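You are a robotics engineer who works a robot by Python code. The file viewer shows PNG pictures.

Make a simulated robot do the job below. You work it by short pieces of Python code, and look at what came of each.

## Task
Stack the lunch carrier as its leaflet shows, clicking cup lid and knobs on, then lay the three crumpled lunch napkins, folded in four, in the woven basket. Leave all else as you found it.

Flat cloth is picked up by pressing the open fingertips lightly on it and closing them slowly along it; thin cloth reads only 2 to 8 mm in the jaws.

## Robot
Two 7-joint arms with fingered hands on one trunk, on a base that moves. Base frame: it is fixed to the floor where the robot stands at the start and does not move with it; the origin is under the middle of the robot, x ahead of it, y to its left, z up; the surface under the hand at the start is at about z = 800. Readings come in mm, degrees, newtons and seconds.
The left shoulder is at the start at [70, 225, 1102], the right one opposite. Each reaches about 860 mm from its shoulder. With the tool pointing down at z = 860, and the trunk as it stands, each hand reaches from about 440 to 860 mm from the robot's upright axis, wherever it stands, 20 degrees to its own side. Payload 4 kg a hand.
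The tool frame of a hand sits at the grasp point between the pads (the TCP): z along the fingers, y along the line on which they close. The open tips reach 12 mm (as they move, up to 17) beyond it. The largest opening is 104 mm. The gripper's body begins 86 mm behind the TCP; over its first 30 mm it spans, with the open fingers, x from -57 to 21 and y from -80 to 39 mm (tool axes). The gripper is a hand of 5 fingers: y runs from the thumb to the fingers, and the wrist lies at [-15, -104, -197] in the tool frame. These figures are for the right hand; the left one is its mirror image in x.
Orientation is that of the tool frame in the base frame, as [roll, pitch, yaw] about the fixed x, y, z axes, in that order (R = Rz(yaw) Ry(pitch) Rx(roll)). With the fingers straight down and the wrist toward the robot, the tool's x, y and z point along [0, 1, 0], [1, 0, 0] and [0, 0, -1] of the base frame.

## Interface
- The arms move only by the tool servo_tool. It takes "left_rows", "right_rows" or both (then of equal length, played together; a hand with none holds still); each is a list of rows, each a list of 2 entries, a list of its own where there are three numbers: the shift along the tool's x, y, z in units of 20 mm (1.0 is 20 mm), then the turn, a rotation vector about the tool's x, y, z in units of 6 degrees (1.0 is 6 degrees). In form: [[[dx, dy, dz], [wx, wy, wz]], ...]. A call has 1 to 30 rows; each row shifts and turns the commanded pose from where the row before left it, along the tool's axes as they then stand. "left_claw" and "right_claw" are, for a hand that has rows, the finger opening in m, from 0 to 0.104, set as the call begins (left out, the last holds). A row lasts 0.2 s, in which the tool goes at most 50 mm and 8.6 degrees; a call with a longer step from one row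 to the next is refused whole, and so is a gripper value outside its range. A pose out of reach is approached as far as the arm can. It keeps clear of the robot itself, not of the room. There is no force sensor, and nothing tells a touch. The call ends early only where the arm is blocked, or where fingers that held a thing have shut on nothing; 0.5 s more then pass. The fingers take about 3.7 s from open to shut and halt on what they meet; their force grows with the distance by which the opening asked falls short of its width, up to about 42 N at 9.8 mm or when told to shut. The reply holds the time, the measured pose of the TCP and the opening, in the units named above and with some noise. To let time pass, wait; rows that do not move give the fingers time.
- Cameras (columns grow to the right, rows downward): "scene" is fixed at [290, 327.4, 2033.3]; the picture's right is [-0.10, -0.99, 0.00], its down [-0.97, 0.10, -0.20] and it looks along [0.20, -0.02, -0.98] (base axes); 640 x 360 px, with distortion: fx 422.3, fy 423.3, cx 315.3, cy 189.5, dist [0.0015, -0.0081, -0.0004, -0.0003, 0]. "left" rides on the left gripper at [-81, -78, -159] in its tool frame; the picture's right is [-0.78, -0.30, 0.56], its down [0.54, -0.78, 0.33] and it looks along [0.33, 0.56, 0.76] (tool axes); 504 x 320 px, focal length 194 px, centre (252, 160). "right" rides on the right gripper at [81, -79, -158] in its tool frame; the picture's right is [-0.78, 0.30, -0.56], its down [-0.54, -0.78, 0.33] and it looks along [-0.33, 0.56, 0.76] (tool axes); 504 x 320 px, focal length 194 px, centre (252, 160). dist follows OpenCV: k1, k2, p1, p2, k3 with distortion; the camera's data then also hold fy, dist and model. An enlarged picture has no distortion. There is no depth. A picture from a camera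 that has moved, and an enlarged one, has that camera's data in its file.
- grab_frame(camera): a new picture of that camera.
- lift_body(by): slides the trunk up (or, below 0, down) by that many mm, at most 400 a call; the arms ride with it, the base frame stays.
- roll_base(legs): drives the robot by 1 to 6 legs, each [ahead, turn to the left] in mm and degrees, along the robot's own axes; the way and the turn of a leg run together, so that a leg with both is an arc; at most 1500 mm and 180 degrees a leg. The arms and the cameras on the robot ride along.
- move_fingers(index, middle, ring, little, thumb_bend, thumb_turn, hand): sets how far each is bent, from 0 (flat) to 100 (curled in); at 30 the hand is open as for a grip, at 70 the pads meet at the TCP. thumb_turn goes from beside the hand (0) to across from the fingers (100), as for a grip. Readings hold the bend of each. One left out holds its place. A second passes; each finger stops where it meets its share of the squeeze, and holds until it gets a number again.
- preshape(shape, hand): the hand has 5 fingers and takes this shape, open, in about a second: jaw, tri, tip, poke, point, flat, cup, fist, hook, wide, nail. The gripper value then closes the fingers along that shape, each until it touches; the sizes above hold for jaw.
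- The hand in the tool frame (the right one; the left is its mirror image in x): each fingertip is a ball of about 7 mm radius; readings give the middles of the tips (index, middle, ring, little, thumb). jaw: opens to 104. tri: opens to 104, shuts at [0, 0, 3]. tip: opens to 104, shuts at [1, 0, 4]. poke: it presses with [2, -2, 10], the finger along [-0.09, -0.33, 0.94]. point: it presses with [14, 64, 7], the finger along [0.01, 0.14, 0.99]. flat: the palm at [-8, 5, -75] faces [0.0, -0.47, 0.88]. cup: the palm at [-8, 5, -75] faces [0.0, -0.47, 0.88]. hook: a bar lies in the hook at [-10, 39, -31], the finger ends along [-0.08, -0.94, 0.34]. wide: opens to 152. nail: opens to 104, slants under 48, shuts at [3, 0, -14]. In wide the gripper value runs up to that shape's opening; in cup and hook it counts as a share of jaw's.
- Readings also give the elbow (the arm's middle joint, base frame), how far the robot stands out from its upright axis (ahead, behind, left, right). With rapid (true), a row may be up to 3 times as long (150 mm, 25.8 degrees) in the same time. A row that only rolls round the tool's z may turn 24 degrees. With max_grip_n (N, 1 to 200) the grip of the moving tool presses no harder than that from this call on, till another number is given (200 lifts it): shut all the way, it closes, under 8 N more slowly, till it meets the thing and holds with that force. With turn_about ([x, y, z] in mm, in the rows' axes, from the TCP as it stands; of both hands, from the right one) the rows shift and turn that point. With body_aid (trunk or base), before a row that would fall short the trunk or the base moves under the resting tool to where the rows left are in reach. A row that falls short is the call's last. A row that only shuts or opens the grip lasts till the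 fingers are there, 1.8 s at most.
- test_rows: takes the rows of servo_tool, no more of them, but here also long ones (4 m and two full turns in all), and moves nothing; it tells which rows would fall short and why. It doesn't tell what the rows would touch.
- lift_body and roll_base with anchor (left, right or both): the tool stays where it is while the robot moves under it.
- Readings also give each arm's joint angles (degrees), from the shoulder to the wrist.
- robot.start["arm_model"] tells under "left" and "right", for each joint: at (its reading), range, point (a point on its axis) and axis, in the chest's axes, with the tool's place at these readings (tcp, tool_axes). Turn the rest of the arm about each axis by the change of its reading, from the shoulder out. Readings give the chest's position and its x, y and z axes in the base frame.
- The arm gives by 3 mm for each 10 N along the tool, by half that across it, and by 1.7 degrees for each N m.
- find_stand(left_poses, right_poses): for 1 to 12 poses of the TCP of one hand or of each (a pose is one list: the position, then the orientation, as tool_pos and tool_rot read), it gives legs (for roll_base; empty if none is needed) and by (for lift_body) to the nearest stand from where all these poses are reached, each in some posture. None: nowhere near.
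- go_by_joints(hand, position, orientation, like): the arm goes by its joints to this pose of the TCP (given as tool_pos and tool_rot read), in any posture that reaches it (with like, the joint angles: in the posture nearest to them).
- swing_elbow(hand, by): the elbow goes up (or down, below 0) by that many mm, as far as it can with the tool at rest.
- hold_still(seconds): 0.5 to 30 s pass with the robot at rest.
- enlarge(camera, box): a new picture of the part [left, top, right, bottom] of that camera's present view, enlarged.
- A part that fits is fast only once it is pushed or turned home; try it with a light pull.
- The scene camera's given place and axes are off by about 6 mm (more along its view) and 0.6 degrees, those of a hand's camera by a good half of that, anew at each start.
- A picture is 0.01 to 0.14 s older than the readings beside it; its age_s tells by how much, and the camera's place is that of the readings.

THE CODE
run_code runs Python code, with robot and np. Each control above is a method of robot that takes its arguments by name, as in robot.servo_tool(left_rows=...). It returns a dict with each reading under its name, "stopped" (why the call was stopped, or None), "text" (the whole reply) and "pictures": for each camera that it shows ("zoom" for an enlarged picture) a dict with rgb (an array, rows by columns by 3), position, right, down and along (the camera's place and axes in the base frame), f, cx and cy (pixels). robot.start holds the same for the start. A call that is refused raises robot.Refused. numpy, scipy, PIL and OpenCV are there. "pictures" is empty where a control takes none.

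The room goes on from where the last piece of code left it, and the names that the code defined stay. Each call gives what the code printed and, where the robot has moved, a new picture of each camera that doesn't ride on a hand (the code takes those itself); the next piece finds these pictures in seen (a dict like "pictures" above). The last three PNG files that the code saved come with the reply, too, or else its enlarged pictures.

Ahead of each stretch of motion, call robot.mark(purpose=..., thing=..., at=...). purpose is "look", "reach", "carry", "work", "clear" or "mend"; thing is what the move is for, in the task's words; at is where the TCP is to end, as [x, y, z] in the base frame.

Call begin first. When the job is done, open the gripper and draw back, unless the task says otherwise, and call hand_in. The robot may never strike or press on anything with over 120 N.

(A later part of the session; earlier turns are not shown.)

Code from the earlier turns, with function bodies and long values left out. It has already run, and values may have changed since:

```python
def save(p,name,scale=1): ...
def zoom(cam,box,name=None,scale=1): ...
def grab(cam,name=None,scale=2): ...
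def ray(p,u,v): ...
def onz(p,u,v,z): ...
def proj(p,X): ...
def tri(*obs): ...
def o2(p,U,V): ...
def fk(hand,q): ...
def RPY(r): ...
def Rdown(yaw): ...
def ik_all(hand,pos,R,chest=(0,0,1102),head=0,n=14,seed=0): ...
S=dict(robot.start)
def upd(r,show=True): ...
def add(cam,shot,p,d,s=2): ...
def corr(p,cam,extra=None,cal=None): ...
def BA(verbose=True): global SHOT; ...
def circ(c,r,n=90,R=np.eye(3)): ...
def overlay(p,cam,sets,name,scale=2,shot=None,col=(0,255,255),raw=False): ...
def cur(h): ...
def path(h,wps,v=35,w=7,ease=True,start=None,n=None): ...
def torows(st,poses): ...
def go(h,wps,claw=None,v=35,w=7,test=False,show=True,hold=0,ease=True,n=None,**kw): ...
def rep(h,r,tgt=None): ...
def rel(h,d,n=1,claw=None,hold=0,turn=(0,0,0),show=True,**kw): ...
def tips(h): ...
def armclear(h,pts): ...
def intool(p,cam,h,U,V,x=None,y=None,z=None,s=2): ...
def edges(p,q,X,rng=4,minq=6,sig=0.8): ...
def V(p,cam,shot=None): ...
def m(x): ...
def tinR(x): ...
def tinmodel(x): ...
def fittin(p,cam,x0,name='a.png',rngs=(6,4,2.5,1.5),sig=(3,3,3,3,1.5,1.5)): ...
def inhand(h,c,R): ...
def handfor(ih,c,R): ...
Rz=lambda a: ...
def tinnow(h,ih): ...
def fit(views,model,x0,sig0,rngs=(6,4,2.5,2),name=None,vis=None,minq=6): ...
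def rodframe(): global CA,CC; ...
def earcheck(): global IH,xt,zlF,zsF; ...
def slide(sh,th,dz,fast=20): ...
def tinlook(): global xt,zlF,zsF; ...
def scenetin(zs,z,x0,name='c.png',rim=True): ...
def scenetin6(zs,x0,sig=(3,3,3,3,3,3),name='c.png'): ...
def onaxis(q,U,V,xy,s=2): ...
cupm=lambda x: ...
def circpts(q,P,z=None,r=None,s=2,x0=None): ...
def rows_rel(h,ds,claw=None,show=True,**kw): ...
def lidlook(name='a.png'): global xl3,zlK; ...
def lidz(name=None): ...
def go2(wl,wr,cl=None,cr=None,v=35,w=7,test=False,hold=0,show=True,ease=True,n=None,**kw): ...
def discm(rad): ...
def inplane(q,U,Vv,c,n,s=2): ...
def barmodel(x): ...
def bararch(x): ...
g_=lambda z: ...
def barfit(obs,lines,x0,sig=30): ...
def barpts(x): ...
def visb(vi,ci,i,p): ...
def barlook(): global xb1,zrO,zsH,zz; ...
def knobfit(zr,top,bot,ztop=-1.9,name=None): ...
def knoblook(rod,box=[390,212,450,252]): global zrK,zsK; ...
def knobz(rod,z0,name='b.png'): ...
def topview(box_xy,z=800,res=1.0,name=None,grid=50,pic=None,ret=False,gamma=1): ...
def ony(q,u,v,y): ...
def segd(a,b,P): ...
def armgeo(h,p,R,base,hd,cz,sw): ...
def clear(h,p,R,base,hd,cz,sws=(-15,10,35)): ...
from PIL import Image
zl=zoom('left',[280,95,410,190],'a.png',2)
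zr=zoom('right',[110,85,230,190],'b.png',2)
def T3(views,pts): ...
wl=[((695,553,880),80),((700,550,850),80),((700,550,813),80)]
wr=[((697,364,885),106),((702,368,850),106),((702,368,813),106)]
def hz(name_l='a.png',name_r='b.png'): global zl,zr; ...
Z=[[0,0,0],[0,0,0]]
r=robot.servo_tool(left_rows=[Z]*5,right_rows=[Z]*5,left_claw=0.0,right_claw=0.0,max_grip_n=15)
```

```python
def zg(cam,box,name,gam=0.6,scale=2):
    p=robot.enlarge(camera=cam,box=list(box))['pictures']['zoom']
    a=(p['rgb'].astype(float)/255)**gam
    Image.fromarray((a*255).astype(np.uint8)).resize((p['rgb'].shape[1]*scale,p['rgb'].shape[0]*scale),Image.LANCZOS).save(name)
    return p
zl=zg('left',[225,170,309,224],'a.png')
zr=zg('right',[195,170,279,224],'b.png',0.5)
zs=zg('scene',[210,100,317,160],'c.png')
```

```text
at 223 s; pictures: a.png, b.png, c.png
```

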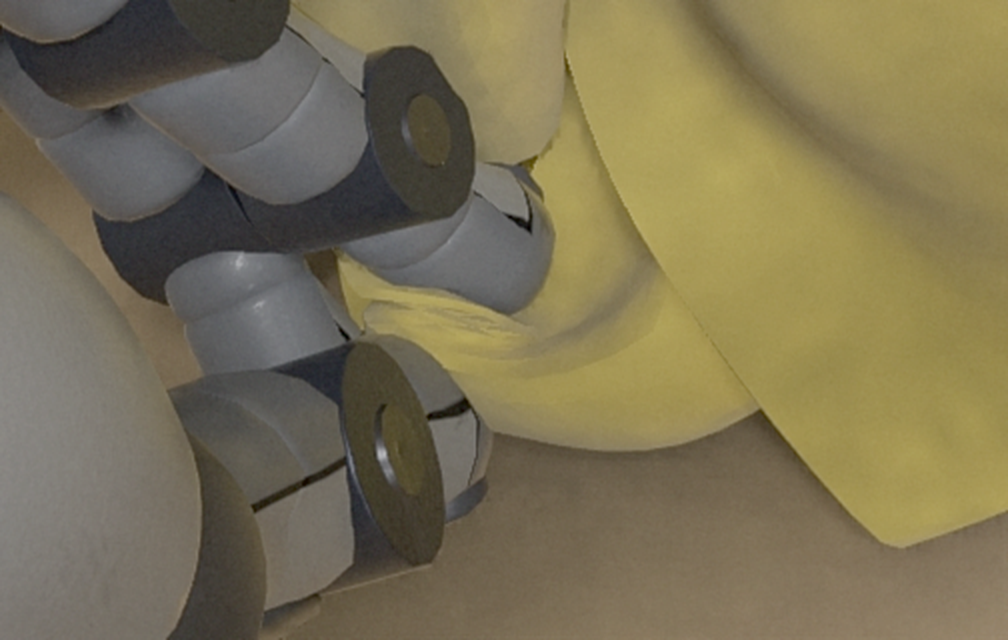

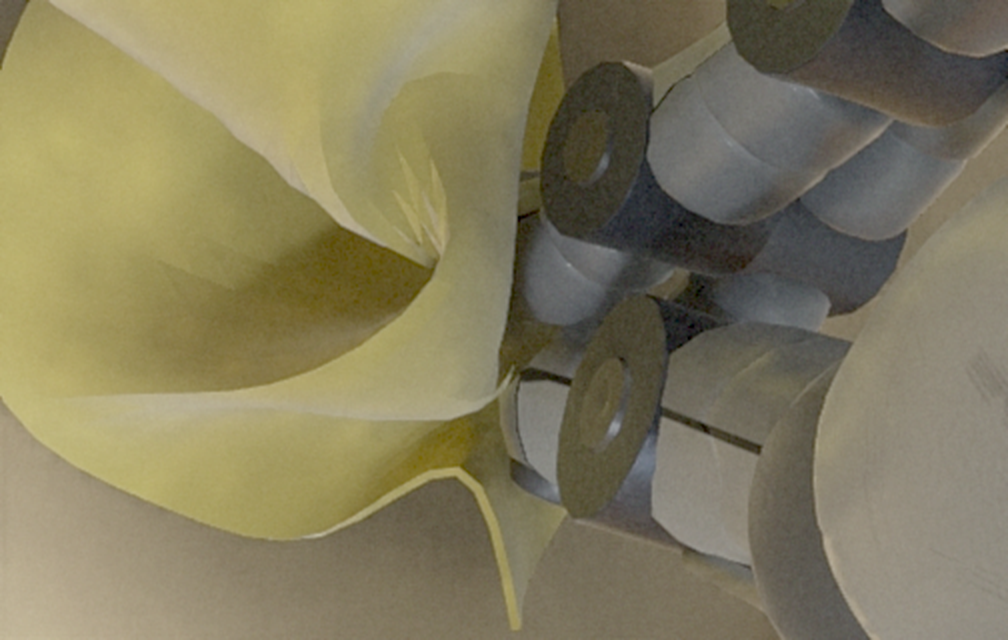

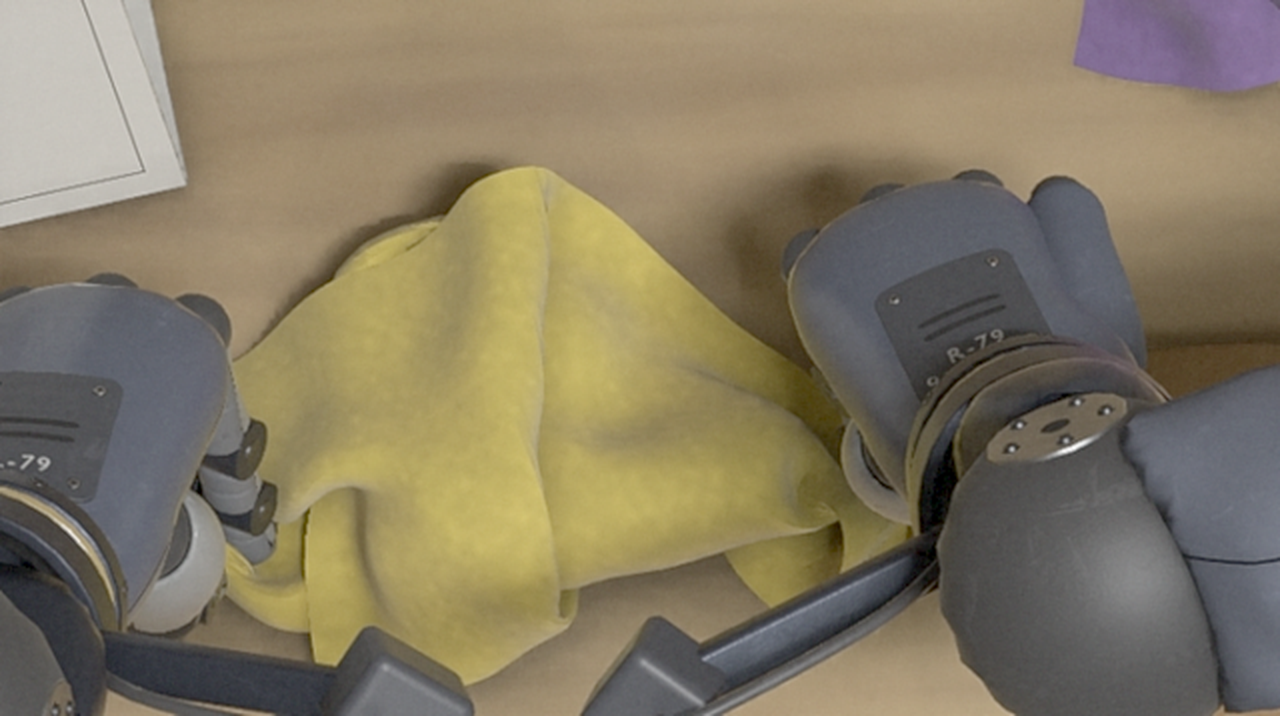

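```python
robot.mark(purpose='carry',thing='yellow napkin',at=[685,552,860])
r=go2([((690,552,860),80)],[((692,368,860),106)],v=15)
print(S['left_fingertips'],S['right_fingertips'])
zl=zg('left',[170,120,400,266],'a.png',0.8)
zr=zg('right',[104,120,334,266],'b.png',0.6)
```

```text
left t 224.4 stopped None pos [690.0, 551.5, 858.1] rot [-179.9, 0.3, 80.1] open 0.0 err [ 0.  -0.5 -1.9] 
  q [69.9, 26.6, -101.5, 62.2, 73.4, -27.3, 14.5] elb [320.0, 649.0, 1195.0] chest [122.7, 188.3, 1303.2]
  >> ["left joints allow a turn about the tool's z of: [0.0, 0.0]", "right joints allow a turn about the tool's z of: [80.0, -50.0]"]
right t 224.4 stopped None pos [692.9, 368.0, 859.3] rot [-179.8, 0.0, 106.0] open 0.0 err [ 0.9  0.  -0.7] 
  q [68.4, 17.3, -103.3, 79.1, 31.6, -62.5, 91.2] elb [576.1, 41.0, 1181.0] chest [122.7, 188.3, 1303.2]
  >> ["left joints allow a turn about the tool's z of: [0.0, 0.0]", "right joints allow a turn about the tool's z of: [80.0, -50.0]"]
[[-10.3, 2.1, 4.7], [8.2, -1.1, 1.5], [26.0, -4.3, -66.3], [37.3, -4.6, -71.0], [1.1, -8.4, 2.6]] [[8.7, 2.5, 3.4], [-8.4, -1.2, 3.6], [-24.5, -4.8, -65.7], [-37.5, -5.4, -70.7], [0.3, -6.8, 3.1]]
at 224 s; pictures: scene, a.png, b.png
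```

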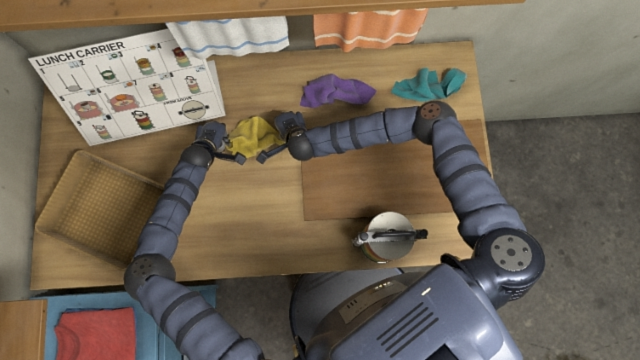

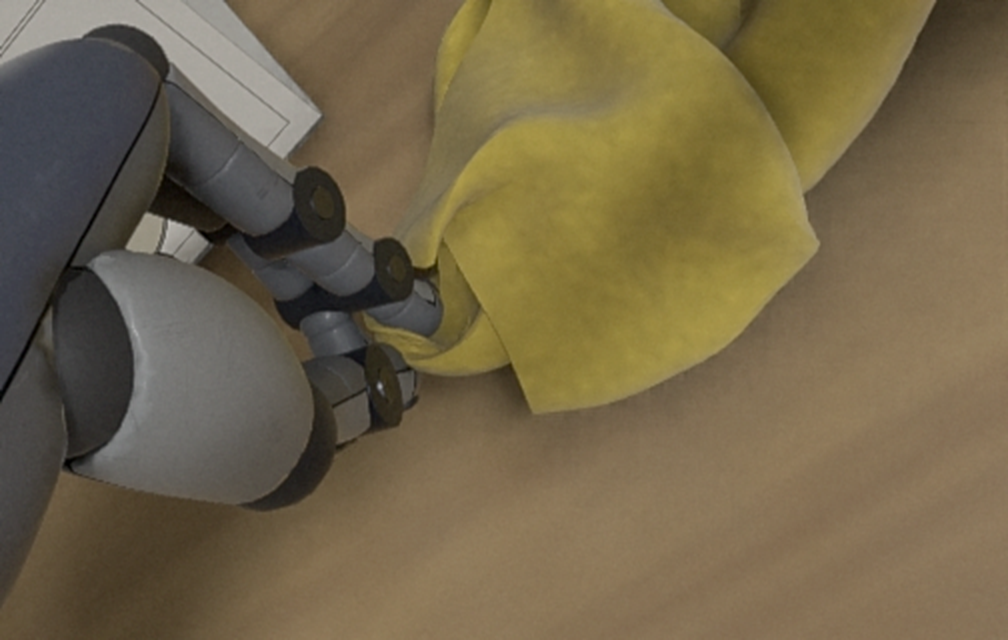

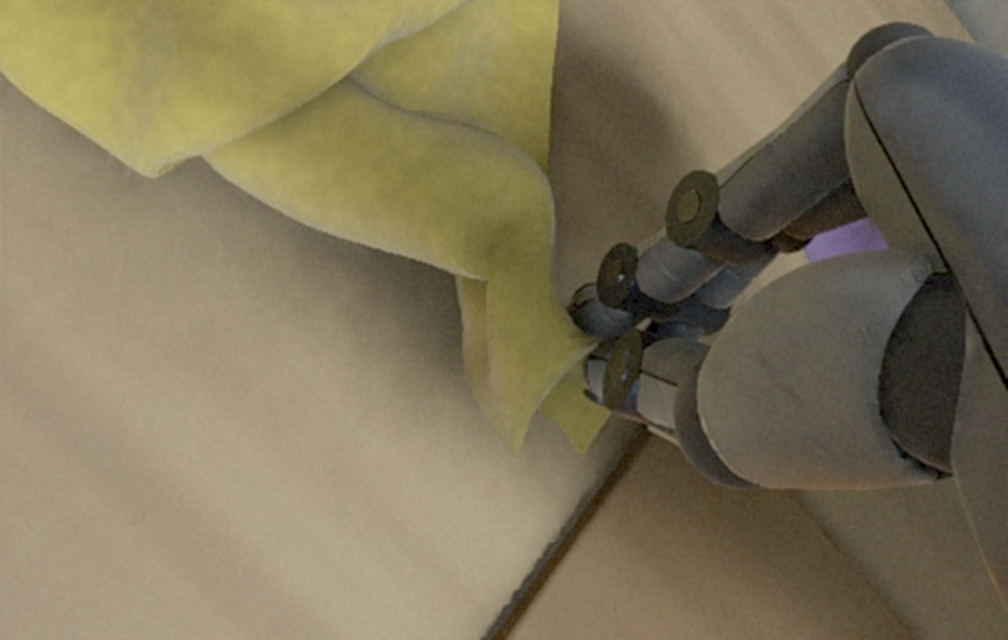

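```python
robot.mark(purpose='carry',thing='yellow napkin',at=[630,580,1060])
r=go2([((665,565,950),80),((630,580,1060),80)],[((665,377,950),106),((630,387,1060),106)],v=30)
pl3=grab('left','a.png');pr3=grab('right','b.png');zs=zg('scene',[180,100,340,190],'c.png',0.8)
```

```text
left t 226.6 stopped None pos [629.8, 580.4, 1059.5] rot [179.9, -0.1, 79.9] open 0.0 err [-0.2  0.4 -0.5] 
  q [90.2, 47.1, -98.4, 93.6, 77.3, -46.3, 20.4] elb [242.0, 724.0, 1301.0] chest [122.7, 188.6, 1303.2]
  >> ["left joints allow a turn about the tool's z of: [110.0, -180.0]", "right joints allow a turn about the tool's z of: [110.0, -220.0]"]
right t 226.6 stopped None pos [628.5, 386.7, 1059.9] rot [179.8, 0.0, 106.1] open 0.0 err [-1.5 -0.3 -0.1] 
  q [85.4, 19.0, -93.0, 103.2, 47.5, -87.3, 92.1] elb [599.0, 40.0, 1277.0] chest [122.7, 188.6, 1303.2]
  >> ["left joints allow a turn about the tool's z of: [110.0, -180.0]", "right joints allow a turn about the tool's z of: [110.0, -220.0]"]
at 227 s; pictures: scene, a.png, b.png, c.png
```

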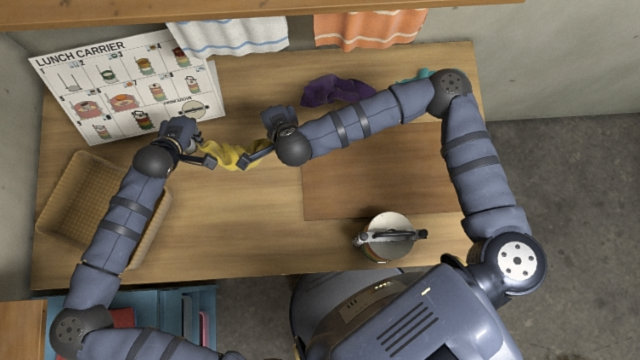

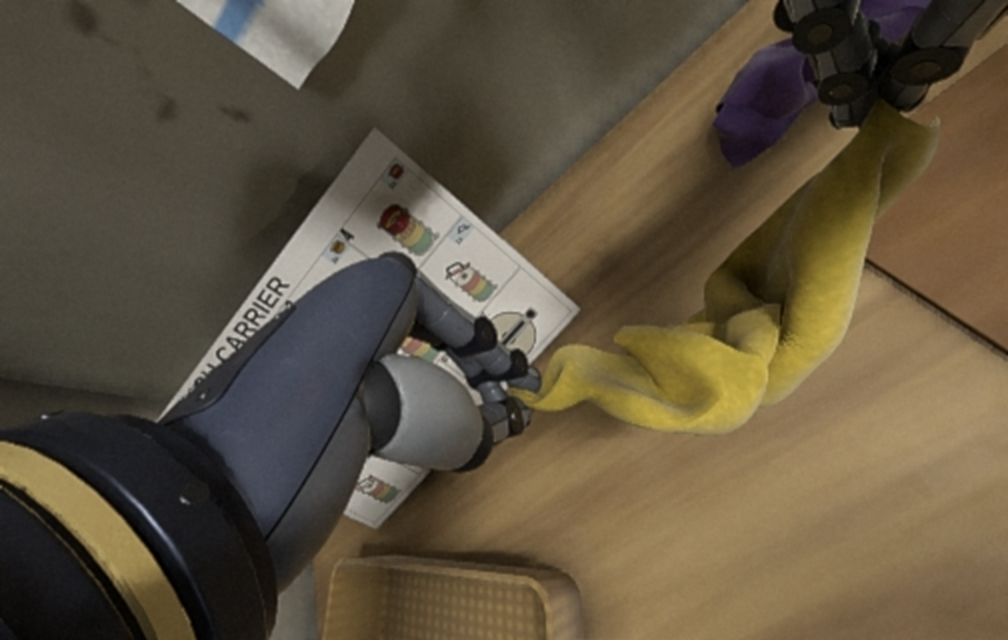

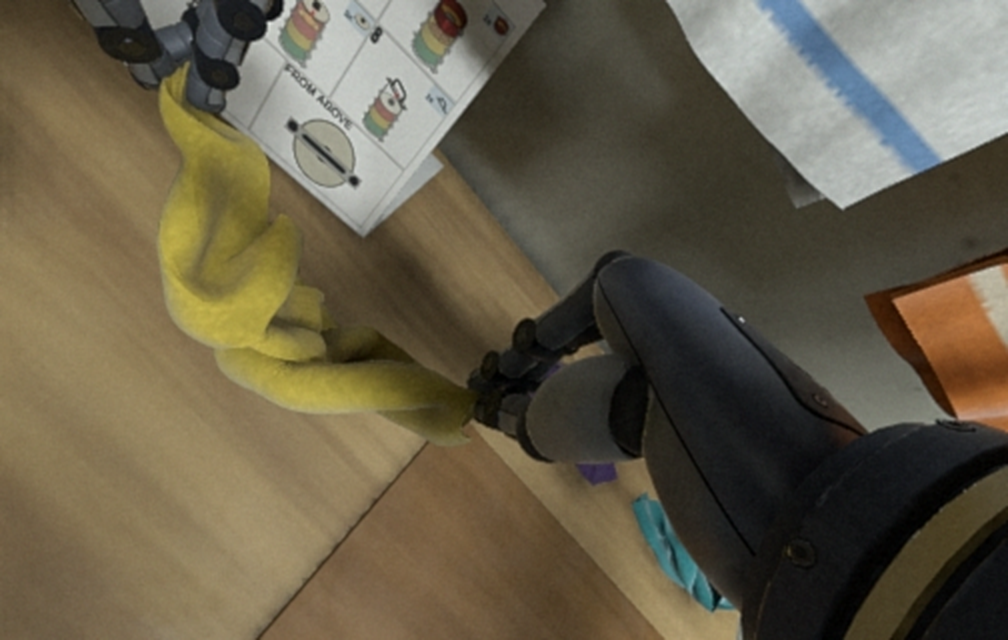

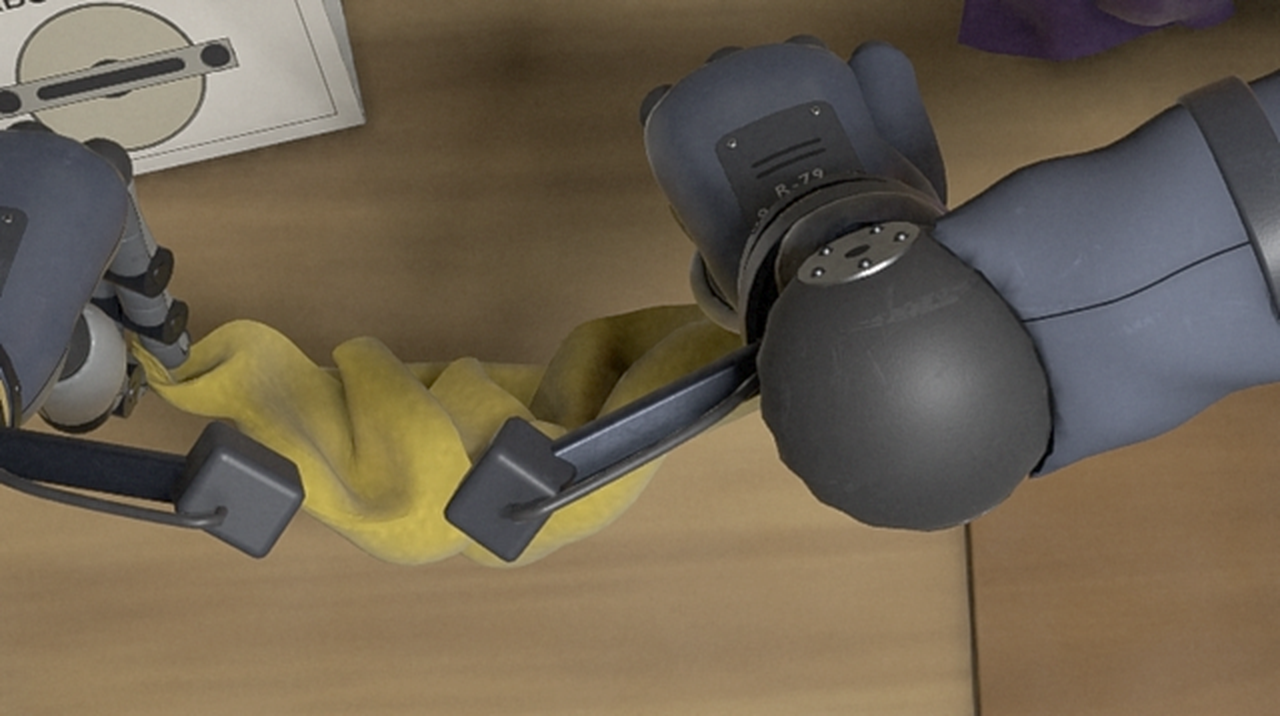

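```python
vw=[corr(pl3,'left'),corr(pr3,'right'),corr(zs,'scene')]
for n,p in dict(mid=[(762,405),(215,350),(462,553)],a=[(617,330),(283,215),(352,340)],b=[(778,305),(325,360),None],c=[(560,346),None,(243,320)]).items():
    print(n,T3(vw,p))
zl=zg('left',[250,40,490,230],'a.png',0.8)
zr=zg('right',[50,20,270,230],'b.png',0.7)
```

```text
mid (array([572.7, 495. , 990. ]), [0.22, 0.33, 0.17])
a (array([ 633.7,  521.2, 1025.8]), [1.59, 2.62, 3.01])
b (array([602.8, 456.7, 999.6]), [0.11, 0.11])
c (array([ 637.5,  547.6, 1047.2]), [0.63, 0.63])
at 227 s; pictures: a.png, b.png
```

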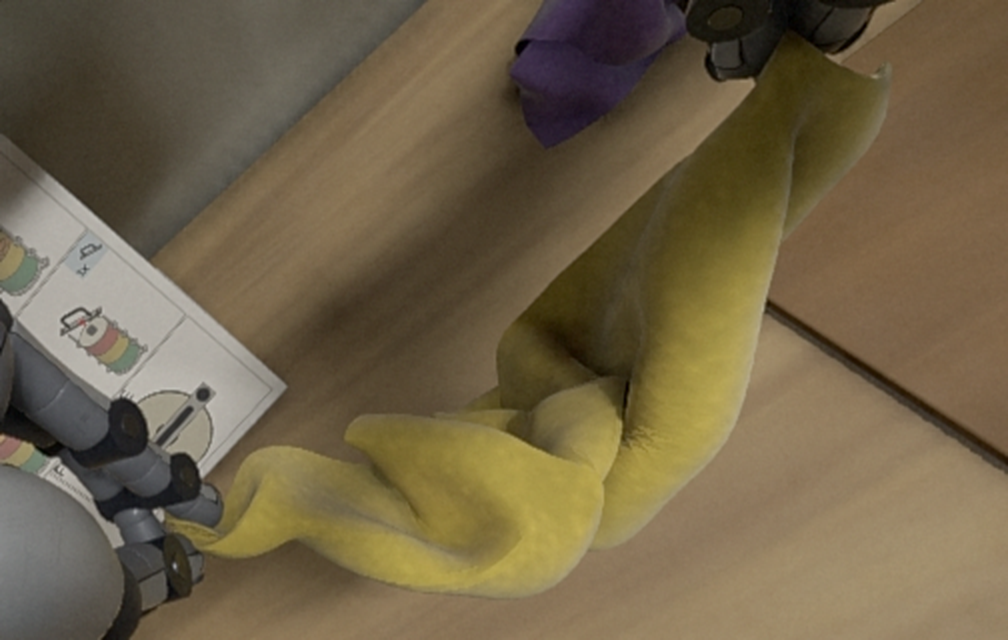

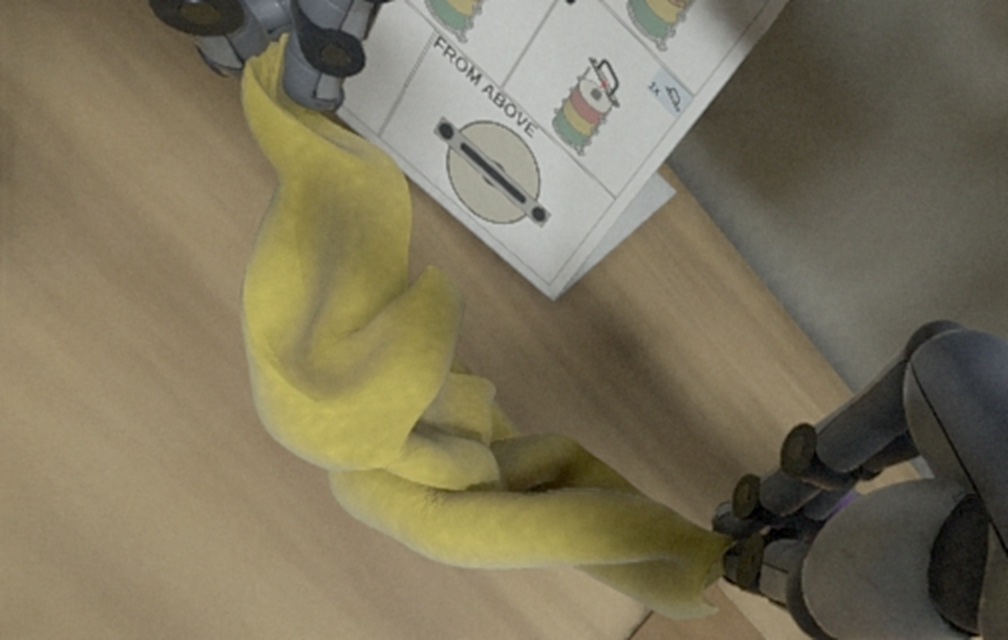

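```python
robot.mark(purpose='work',thing='yellow napkin',at=[630,335,1060])
r=go2([((630,595,1060),80)],[((630,335,1060),106)],v=15,hold=1)
def look3(lb=[230,0,504,240],rb=[0,0,274,240],sb=[180,100,340,190],gl=0.8,gr=0.7):
    global zl,zr,zs,vw
    zl=zg('left',lb,'a.png',gl);zr=zg('right',rb,'b.png',gr);zs=zg('scene',sb,'c.png',0.8)
    vw=[corr(zl,'left'),corr(zr,'right'),corr(zs,'scene')]
look3()
```

```text
left t 228.7 stopped None pos [630.3, 595.3, 1059.9] rot [179.9, -0.1, 79.9] open 0.0 err [ 0.3  0.3 -0.1] 
  q [89.9, 48.0, -97.8, 91.9, 79.5, -46.1, 16.8] elb [238.0, 726.0, 1300.0] chest [122.8, 188.6, 1303.2]
  >> ["left joints allow a turn about the tool's z of: [100.0, -170.0]", "right joints allow a turn about the tool's z of: [100.0, -230.0]"]
right t 228.7 stopped None pos [630.1, 335.2, 1059.6] rot [179.8, 0.0, 106.1] open 0.0 err [ 0.1  0.2 -0.4] 
  q [84.8, 28.0, -92.7, 112.1, 46.5, -87.6, 91.9] elb [600.0, -12.0, 1275.0] chest [122.8, 188.6, 1303.2]
  >> ["left joints allow a turn about the tool's z of: [100.0, -170.0]", "right joints allow a turn about the tool's z of: [100.0, -230.0]"]
at 230 s; pictures: scene, a.png, b.png, c.png
```

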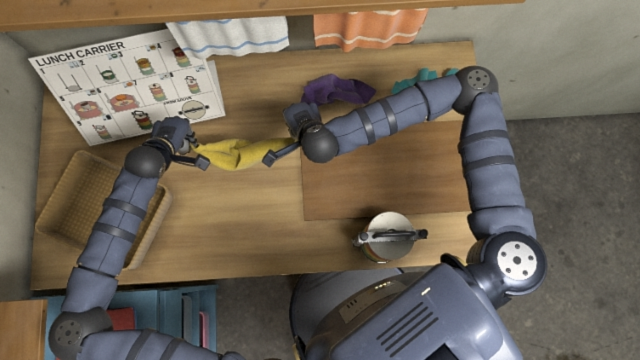

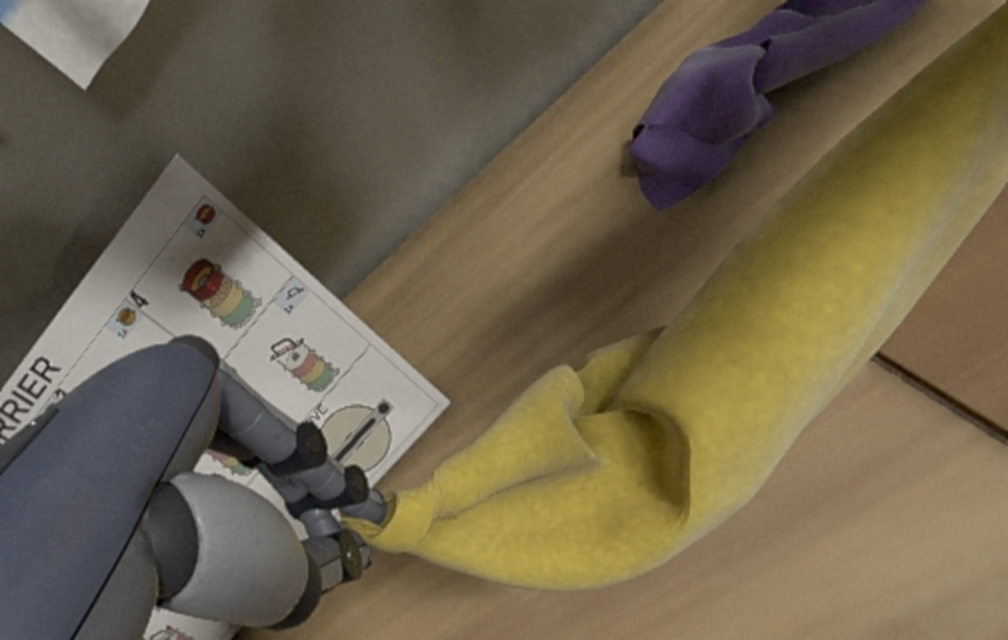

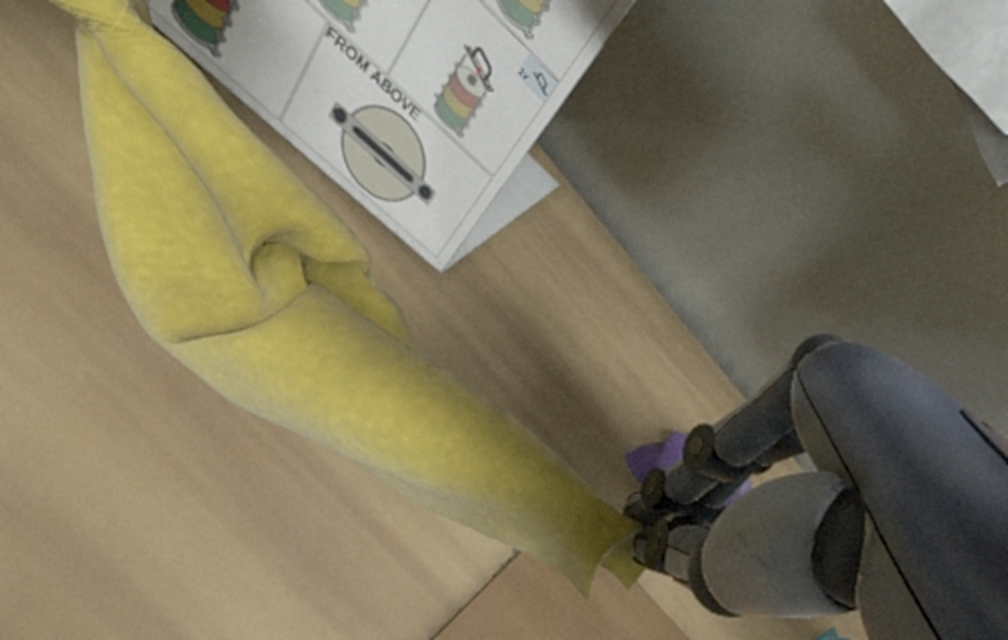

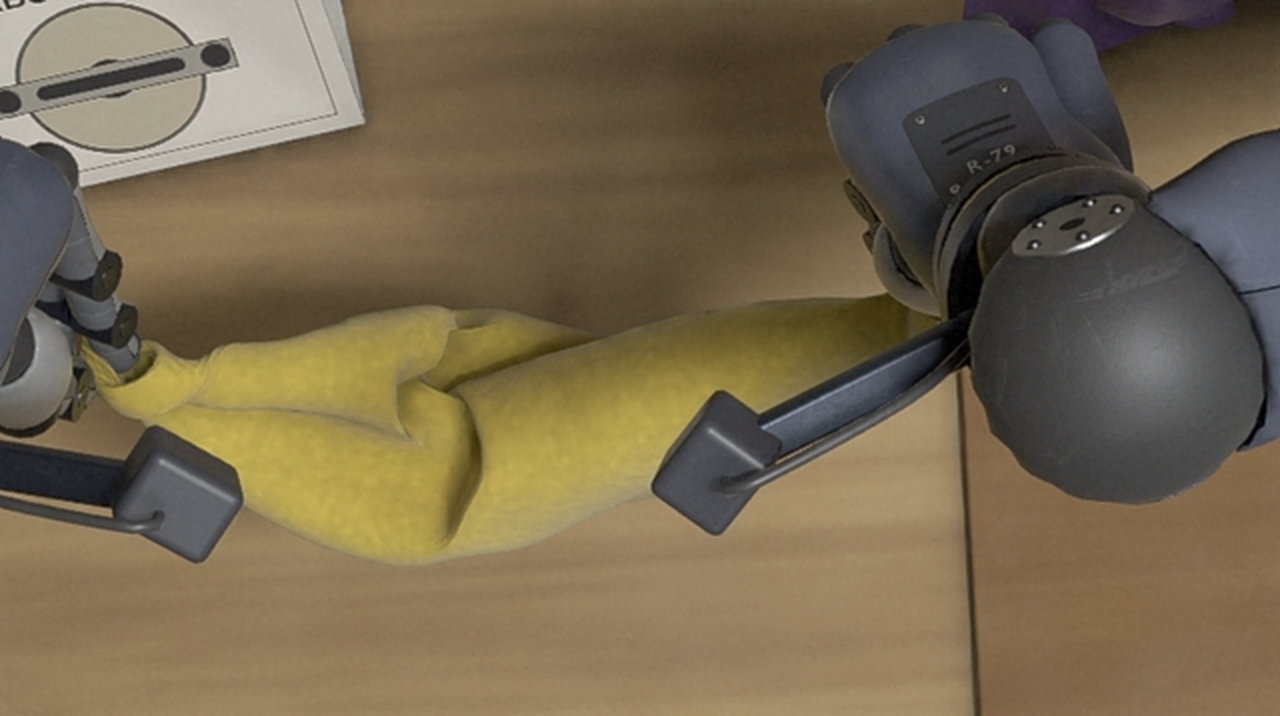

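```python
robot.mark(purpose='work',thing='yellow napkin',at=[630,305,1060])
r=go2([((630,595,1060),80)],[((630,303,1060),106)],v=12,hold=1)
look3()
```

```text
left t 230.9 stopped None pos [630.4, 595.0, 1059.9] rot [179.9, -0.1, 79.8] open 0.0 err [ 0.4  0.  -0.1] 
  q [89.7, 47.9, -97.9, 91.8, 79.3, -45.9, 16.8] elb [238.0, 726.0, 1301.0] chest [122.9, 188.3, 1305.4]
  >> ["left joints allow a turn about the tool's z of: [100.0, -170.0]", "right joints allow a turn about the tool's z of: [90.0, -240.0]"]
right t 230.9 stopped None pos [629.8, 303.0, 1059.5] rot [-179.8, -0.3, 105.5] open 0.0 err [-0.2  0.  -0.5] 
  q [84.8, 33.5, -93.3, 116.9, 46.5, -86.9, 92.1] elb [597.0, -44.0, 1279.0] chest [122.9, 188.3, 1305.4]
  >> ["left joints allow a turn about the tool's z of: [100.0, -170.0]", "right joints allow a turn about the tool's z of: [90.0, -240.0]"]
at 232 s; pictures: scene, a.png, b.png, c.png
```

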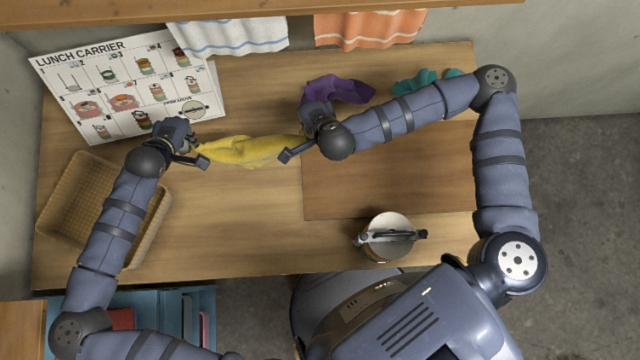

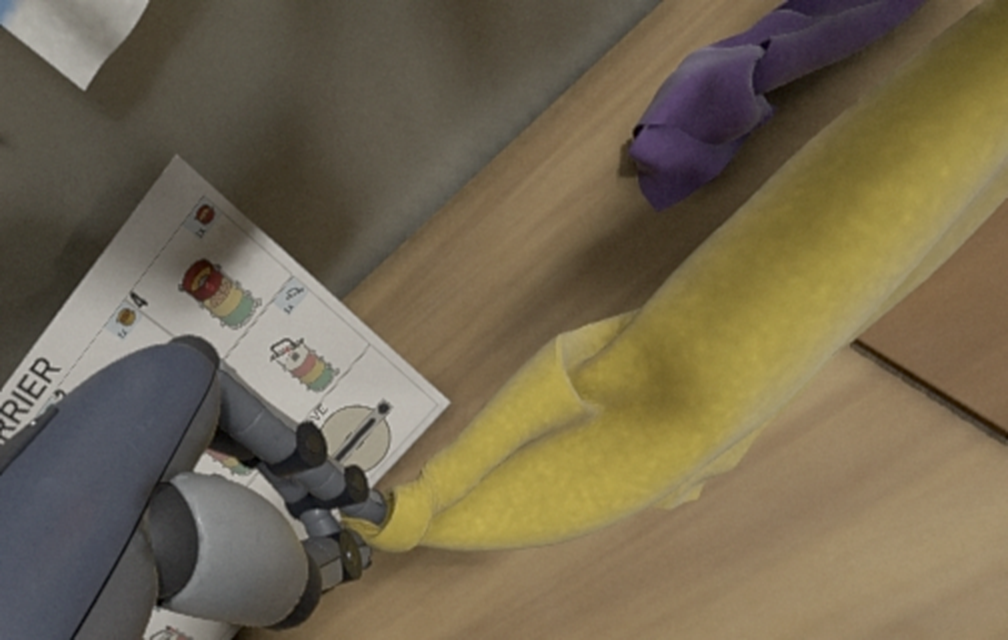

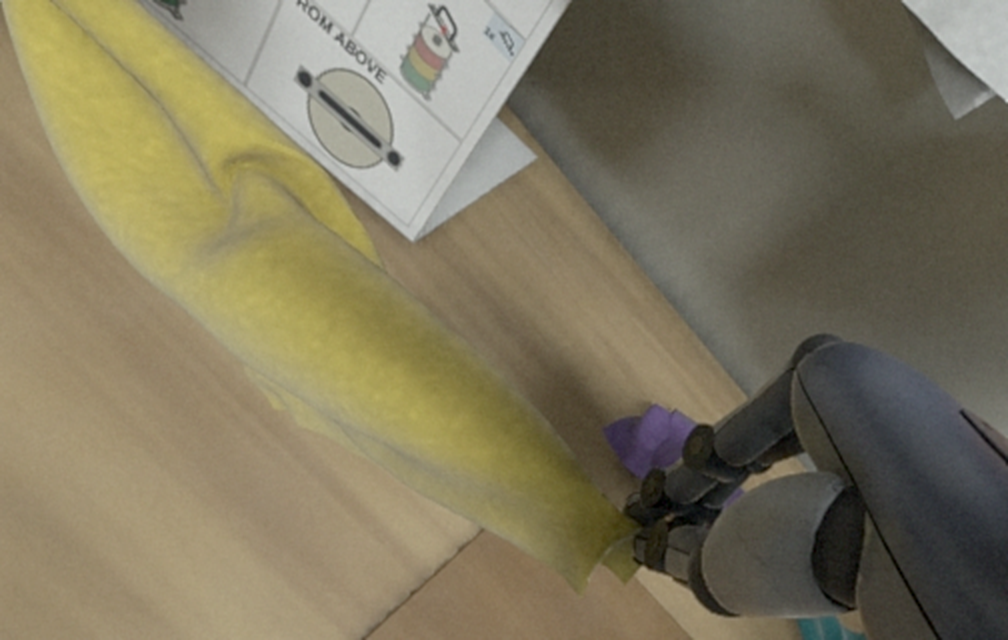

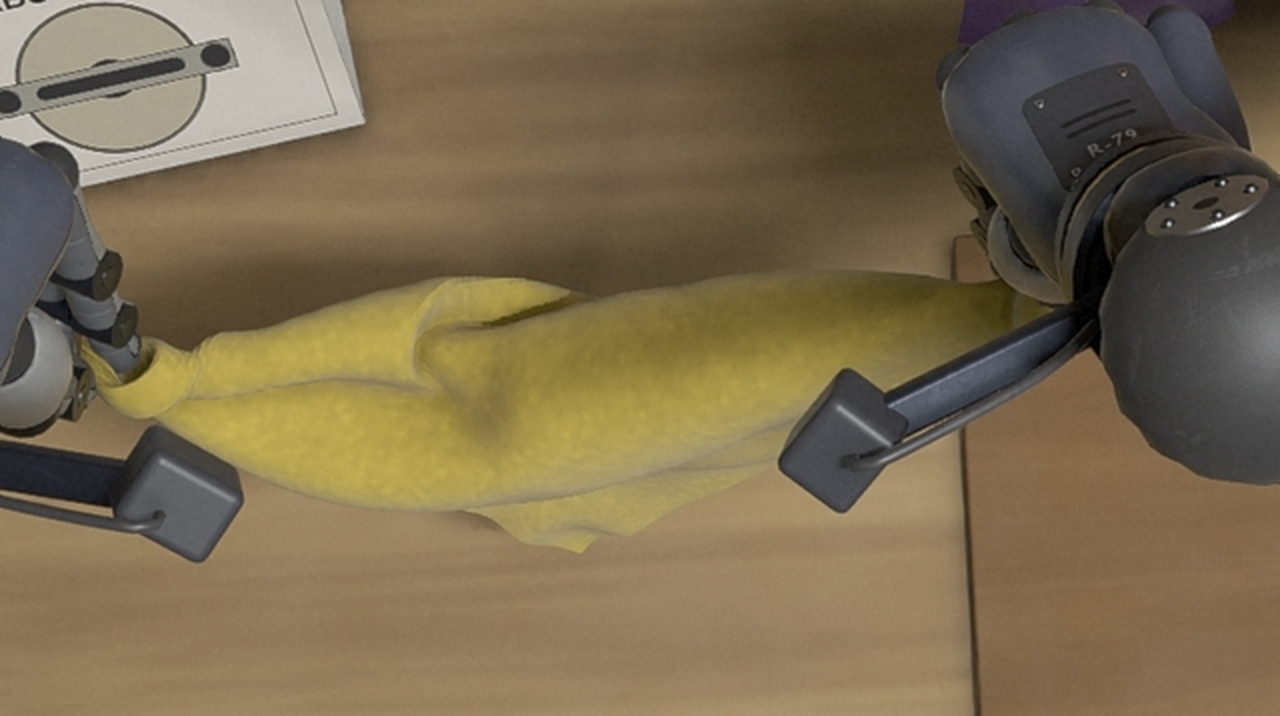

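```python
for n,p in dict(c1=[(700,497),(277,408),(583,552)],c2=[(737,467),(300,428),(635,540)],c3=[(660,506),None,(520,543)],top=[(600,400),(225,190),(430,380)]).items():
    print(n,T3(vw,p))
look3([380,110,480,200],[50,90,150,180],[225,140,275,175])
```

```text
c1 (array([609.2, 473.4, 854.8]), [4.15, 7.95, 3.81])
c2 (array([606.4, 452. , 873.2]), [3.2, 6.9, 3.75])
c3 (array([610.4, 494. , 863. ]), [1.57, 1.57])
top (array([ 622.1,  496.2, 1017.7]), [0.21, 0.25, 0.45])
at 232 s; pictures: a.png, b.png, c.png
```

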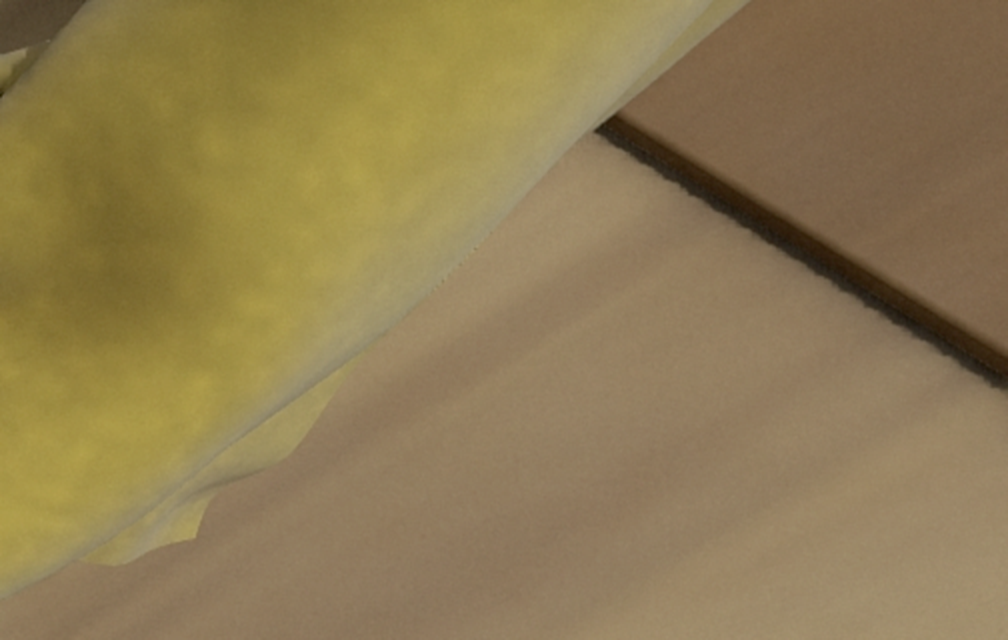

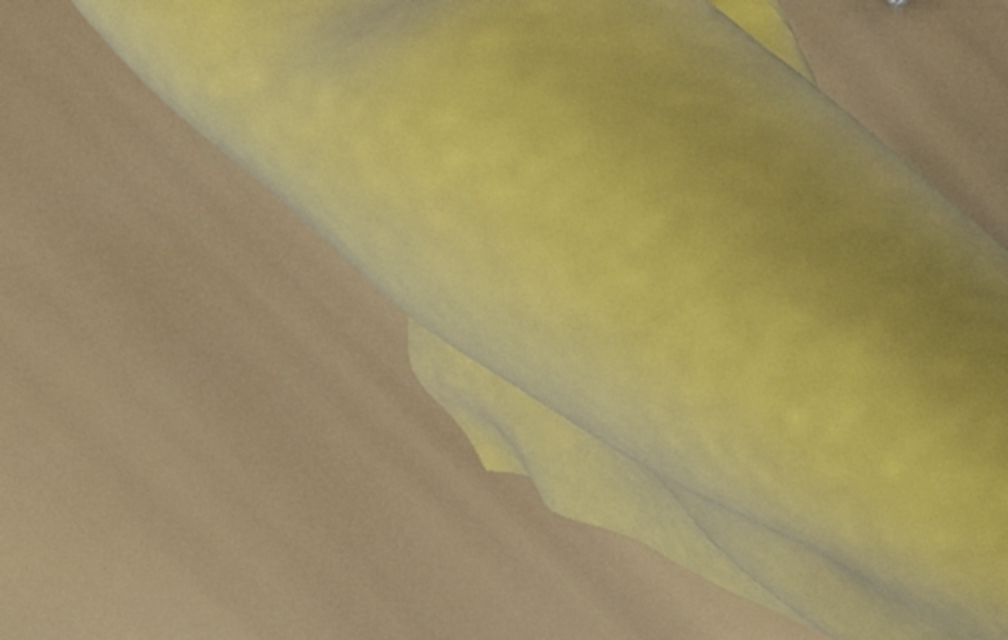

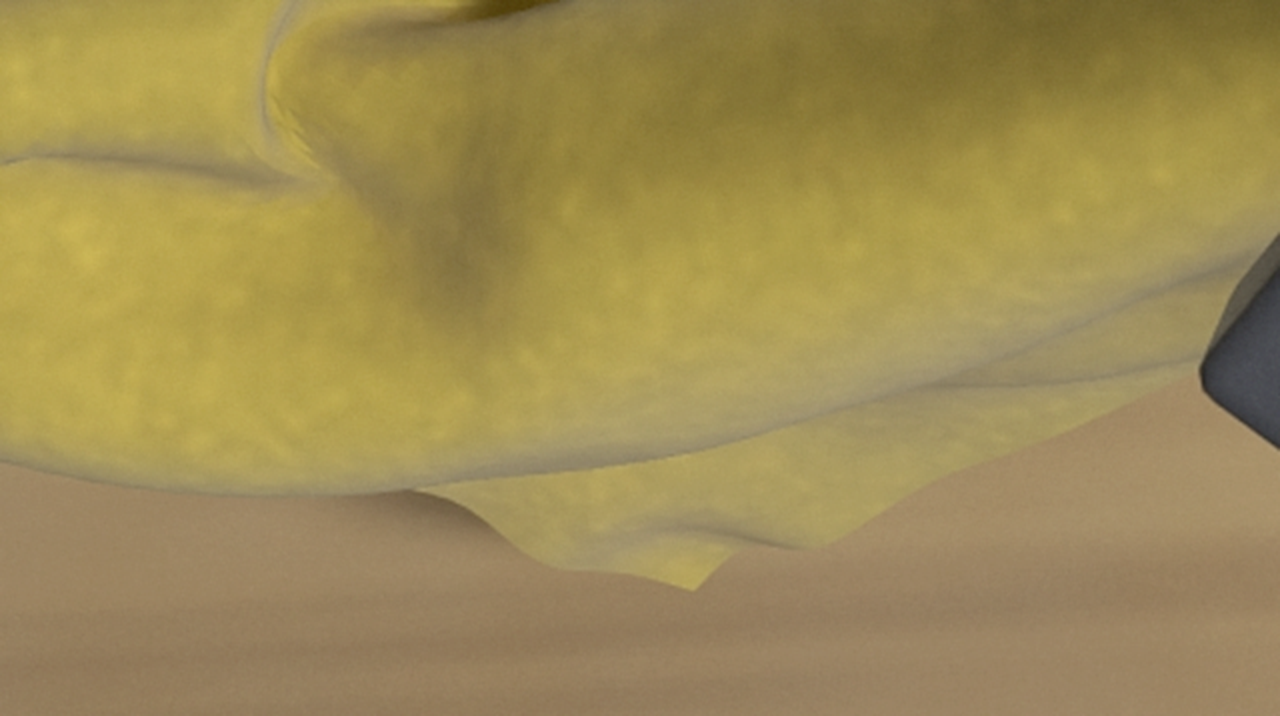

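```python
print(T3(vw,[(196,539),(487,470),(695,591)]))
print(T3(vw,[(196,539),None,(695,591)]),T3(vw,[None,(487,470),(695,591)]),T3(vw,[(196,539),(487,470),None]))
print(T3(vw,[(290,457),(552,511),(820,547)]),T3(vw,[(122,565),(412,365),(555,567)]))
```

```text
(array([607.3, 474.5, 854.5]), [0.26, 0.82, 0.85])
(array([607.8, 474.3, 851. ]), [0.04, 0.04]) (array([606.6, 473.7, 857.8]), [0.75, 0.75]) (array([607.4, 474.8, 855.2]), [0.4, 0.4])
(array([605.4, 453.9, 876.7]), [0.14, 0.59, 0.5]) (array([606.9, 491.4, 879.2]), [0.76, 1.76, 2.14])
at 232 s; pictures: none, as the robot has not moved
```

```python
robot.mark(purpose='work',thing='yellow napkin',at=[705,585,828])
wl=[((560,580,1040),80),((525,577,1008),80),((545,578,980),80),((705,585,828),80)]
wr=[((560,288,1040),106),((525,285,1008),106),((545,286,980),106),((705,293,836),106)]
r=go2(wl,wr,v=25)
look3([200,60,504,300],[0,60,304,300],[180,100,358,200])
```

```text
left t 236.4 stopped None pos [703.2, 584.2, 828.0] rot [-179.6, 0.5, 80.3] open 0.0 err [-1.8 -0.8  0. ] 
  q [66.0, 21.9, -98.8, 46.6, 91.1, -25.6, -8.2] elb [331.0, 626.0, 1173.0] chest [122.7, 188.4, 1303.2]
  >> ["left joints allow a turn about the tool's z of: [0.0, 0.0]", "right joints allow a turn about the tool's z of: [110.0, -50.0]"]
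right t 236.4 stopped None pos [705.9, 292.5, 836.8] rot [179.9, 0.3, 106.2] open 0.0 err [ 0.9 -0.5  0.8] 
  q [68.3, 27.7, -108.0, 85.6, 27.6, -57.1, 94.1] elb [579.0, -19.0, 1186.0] chest [122.7, 188.4, 1303.2]
  >> ["left joints allow a turn about the tool's z of: [0.0, 0.0]", "right joints allow a turn about the tool's z of: [110.0, -50.0]"]
at 236 s; pictures: scene, a.png, b.png, c.png
```

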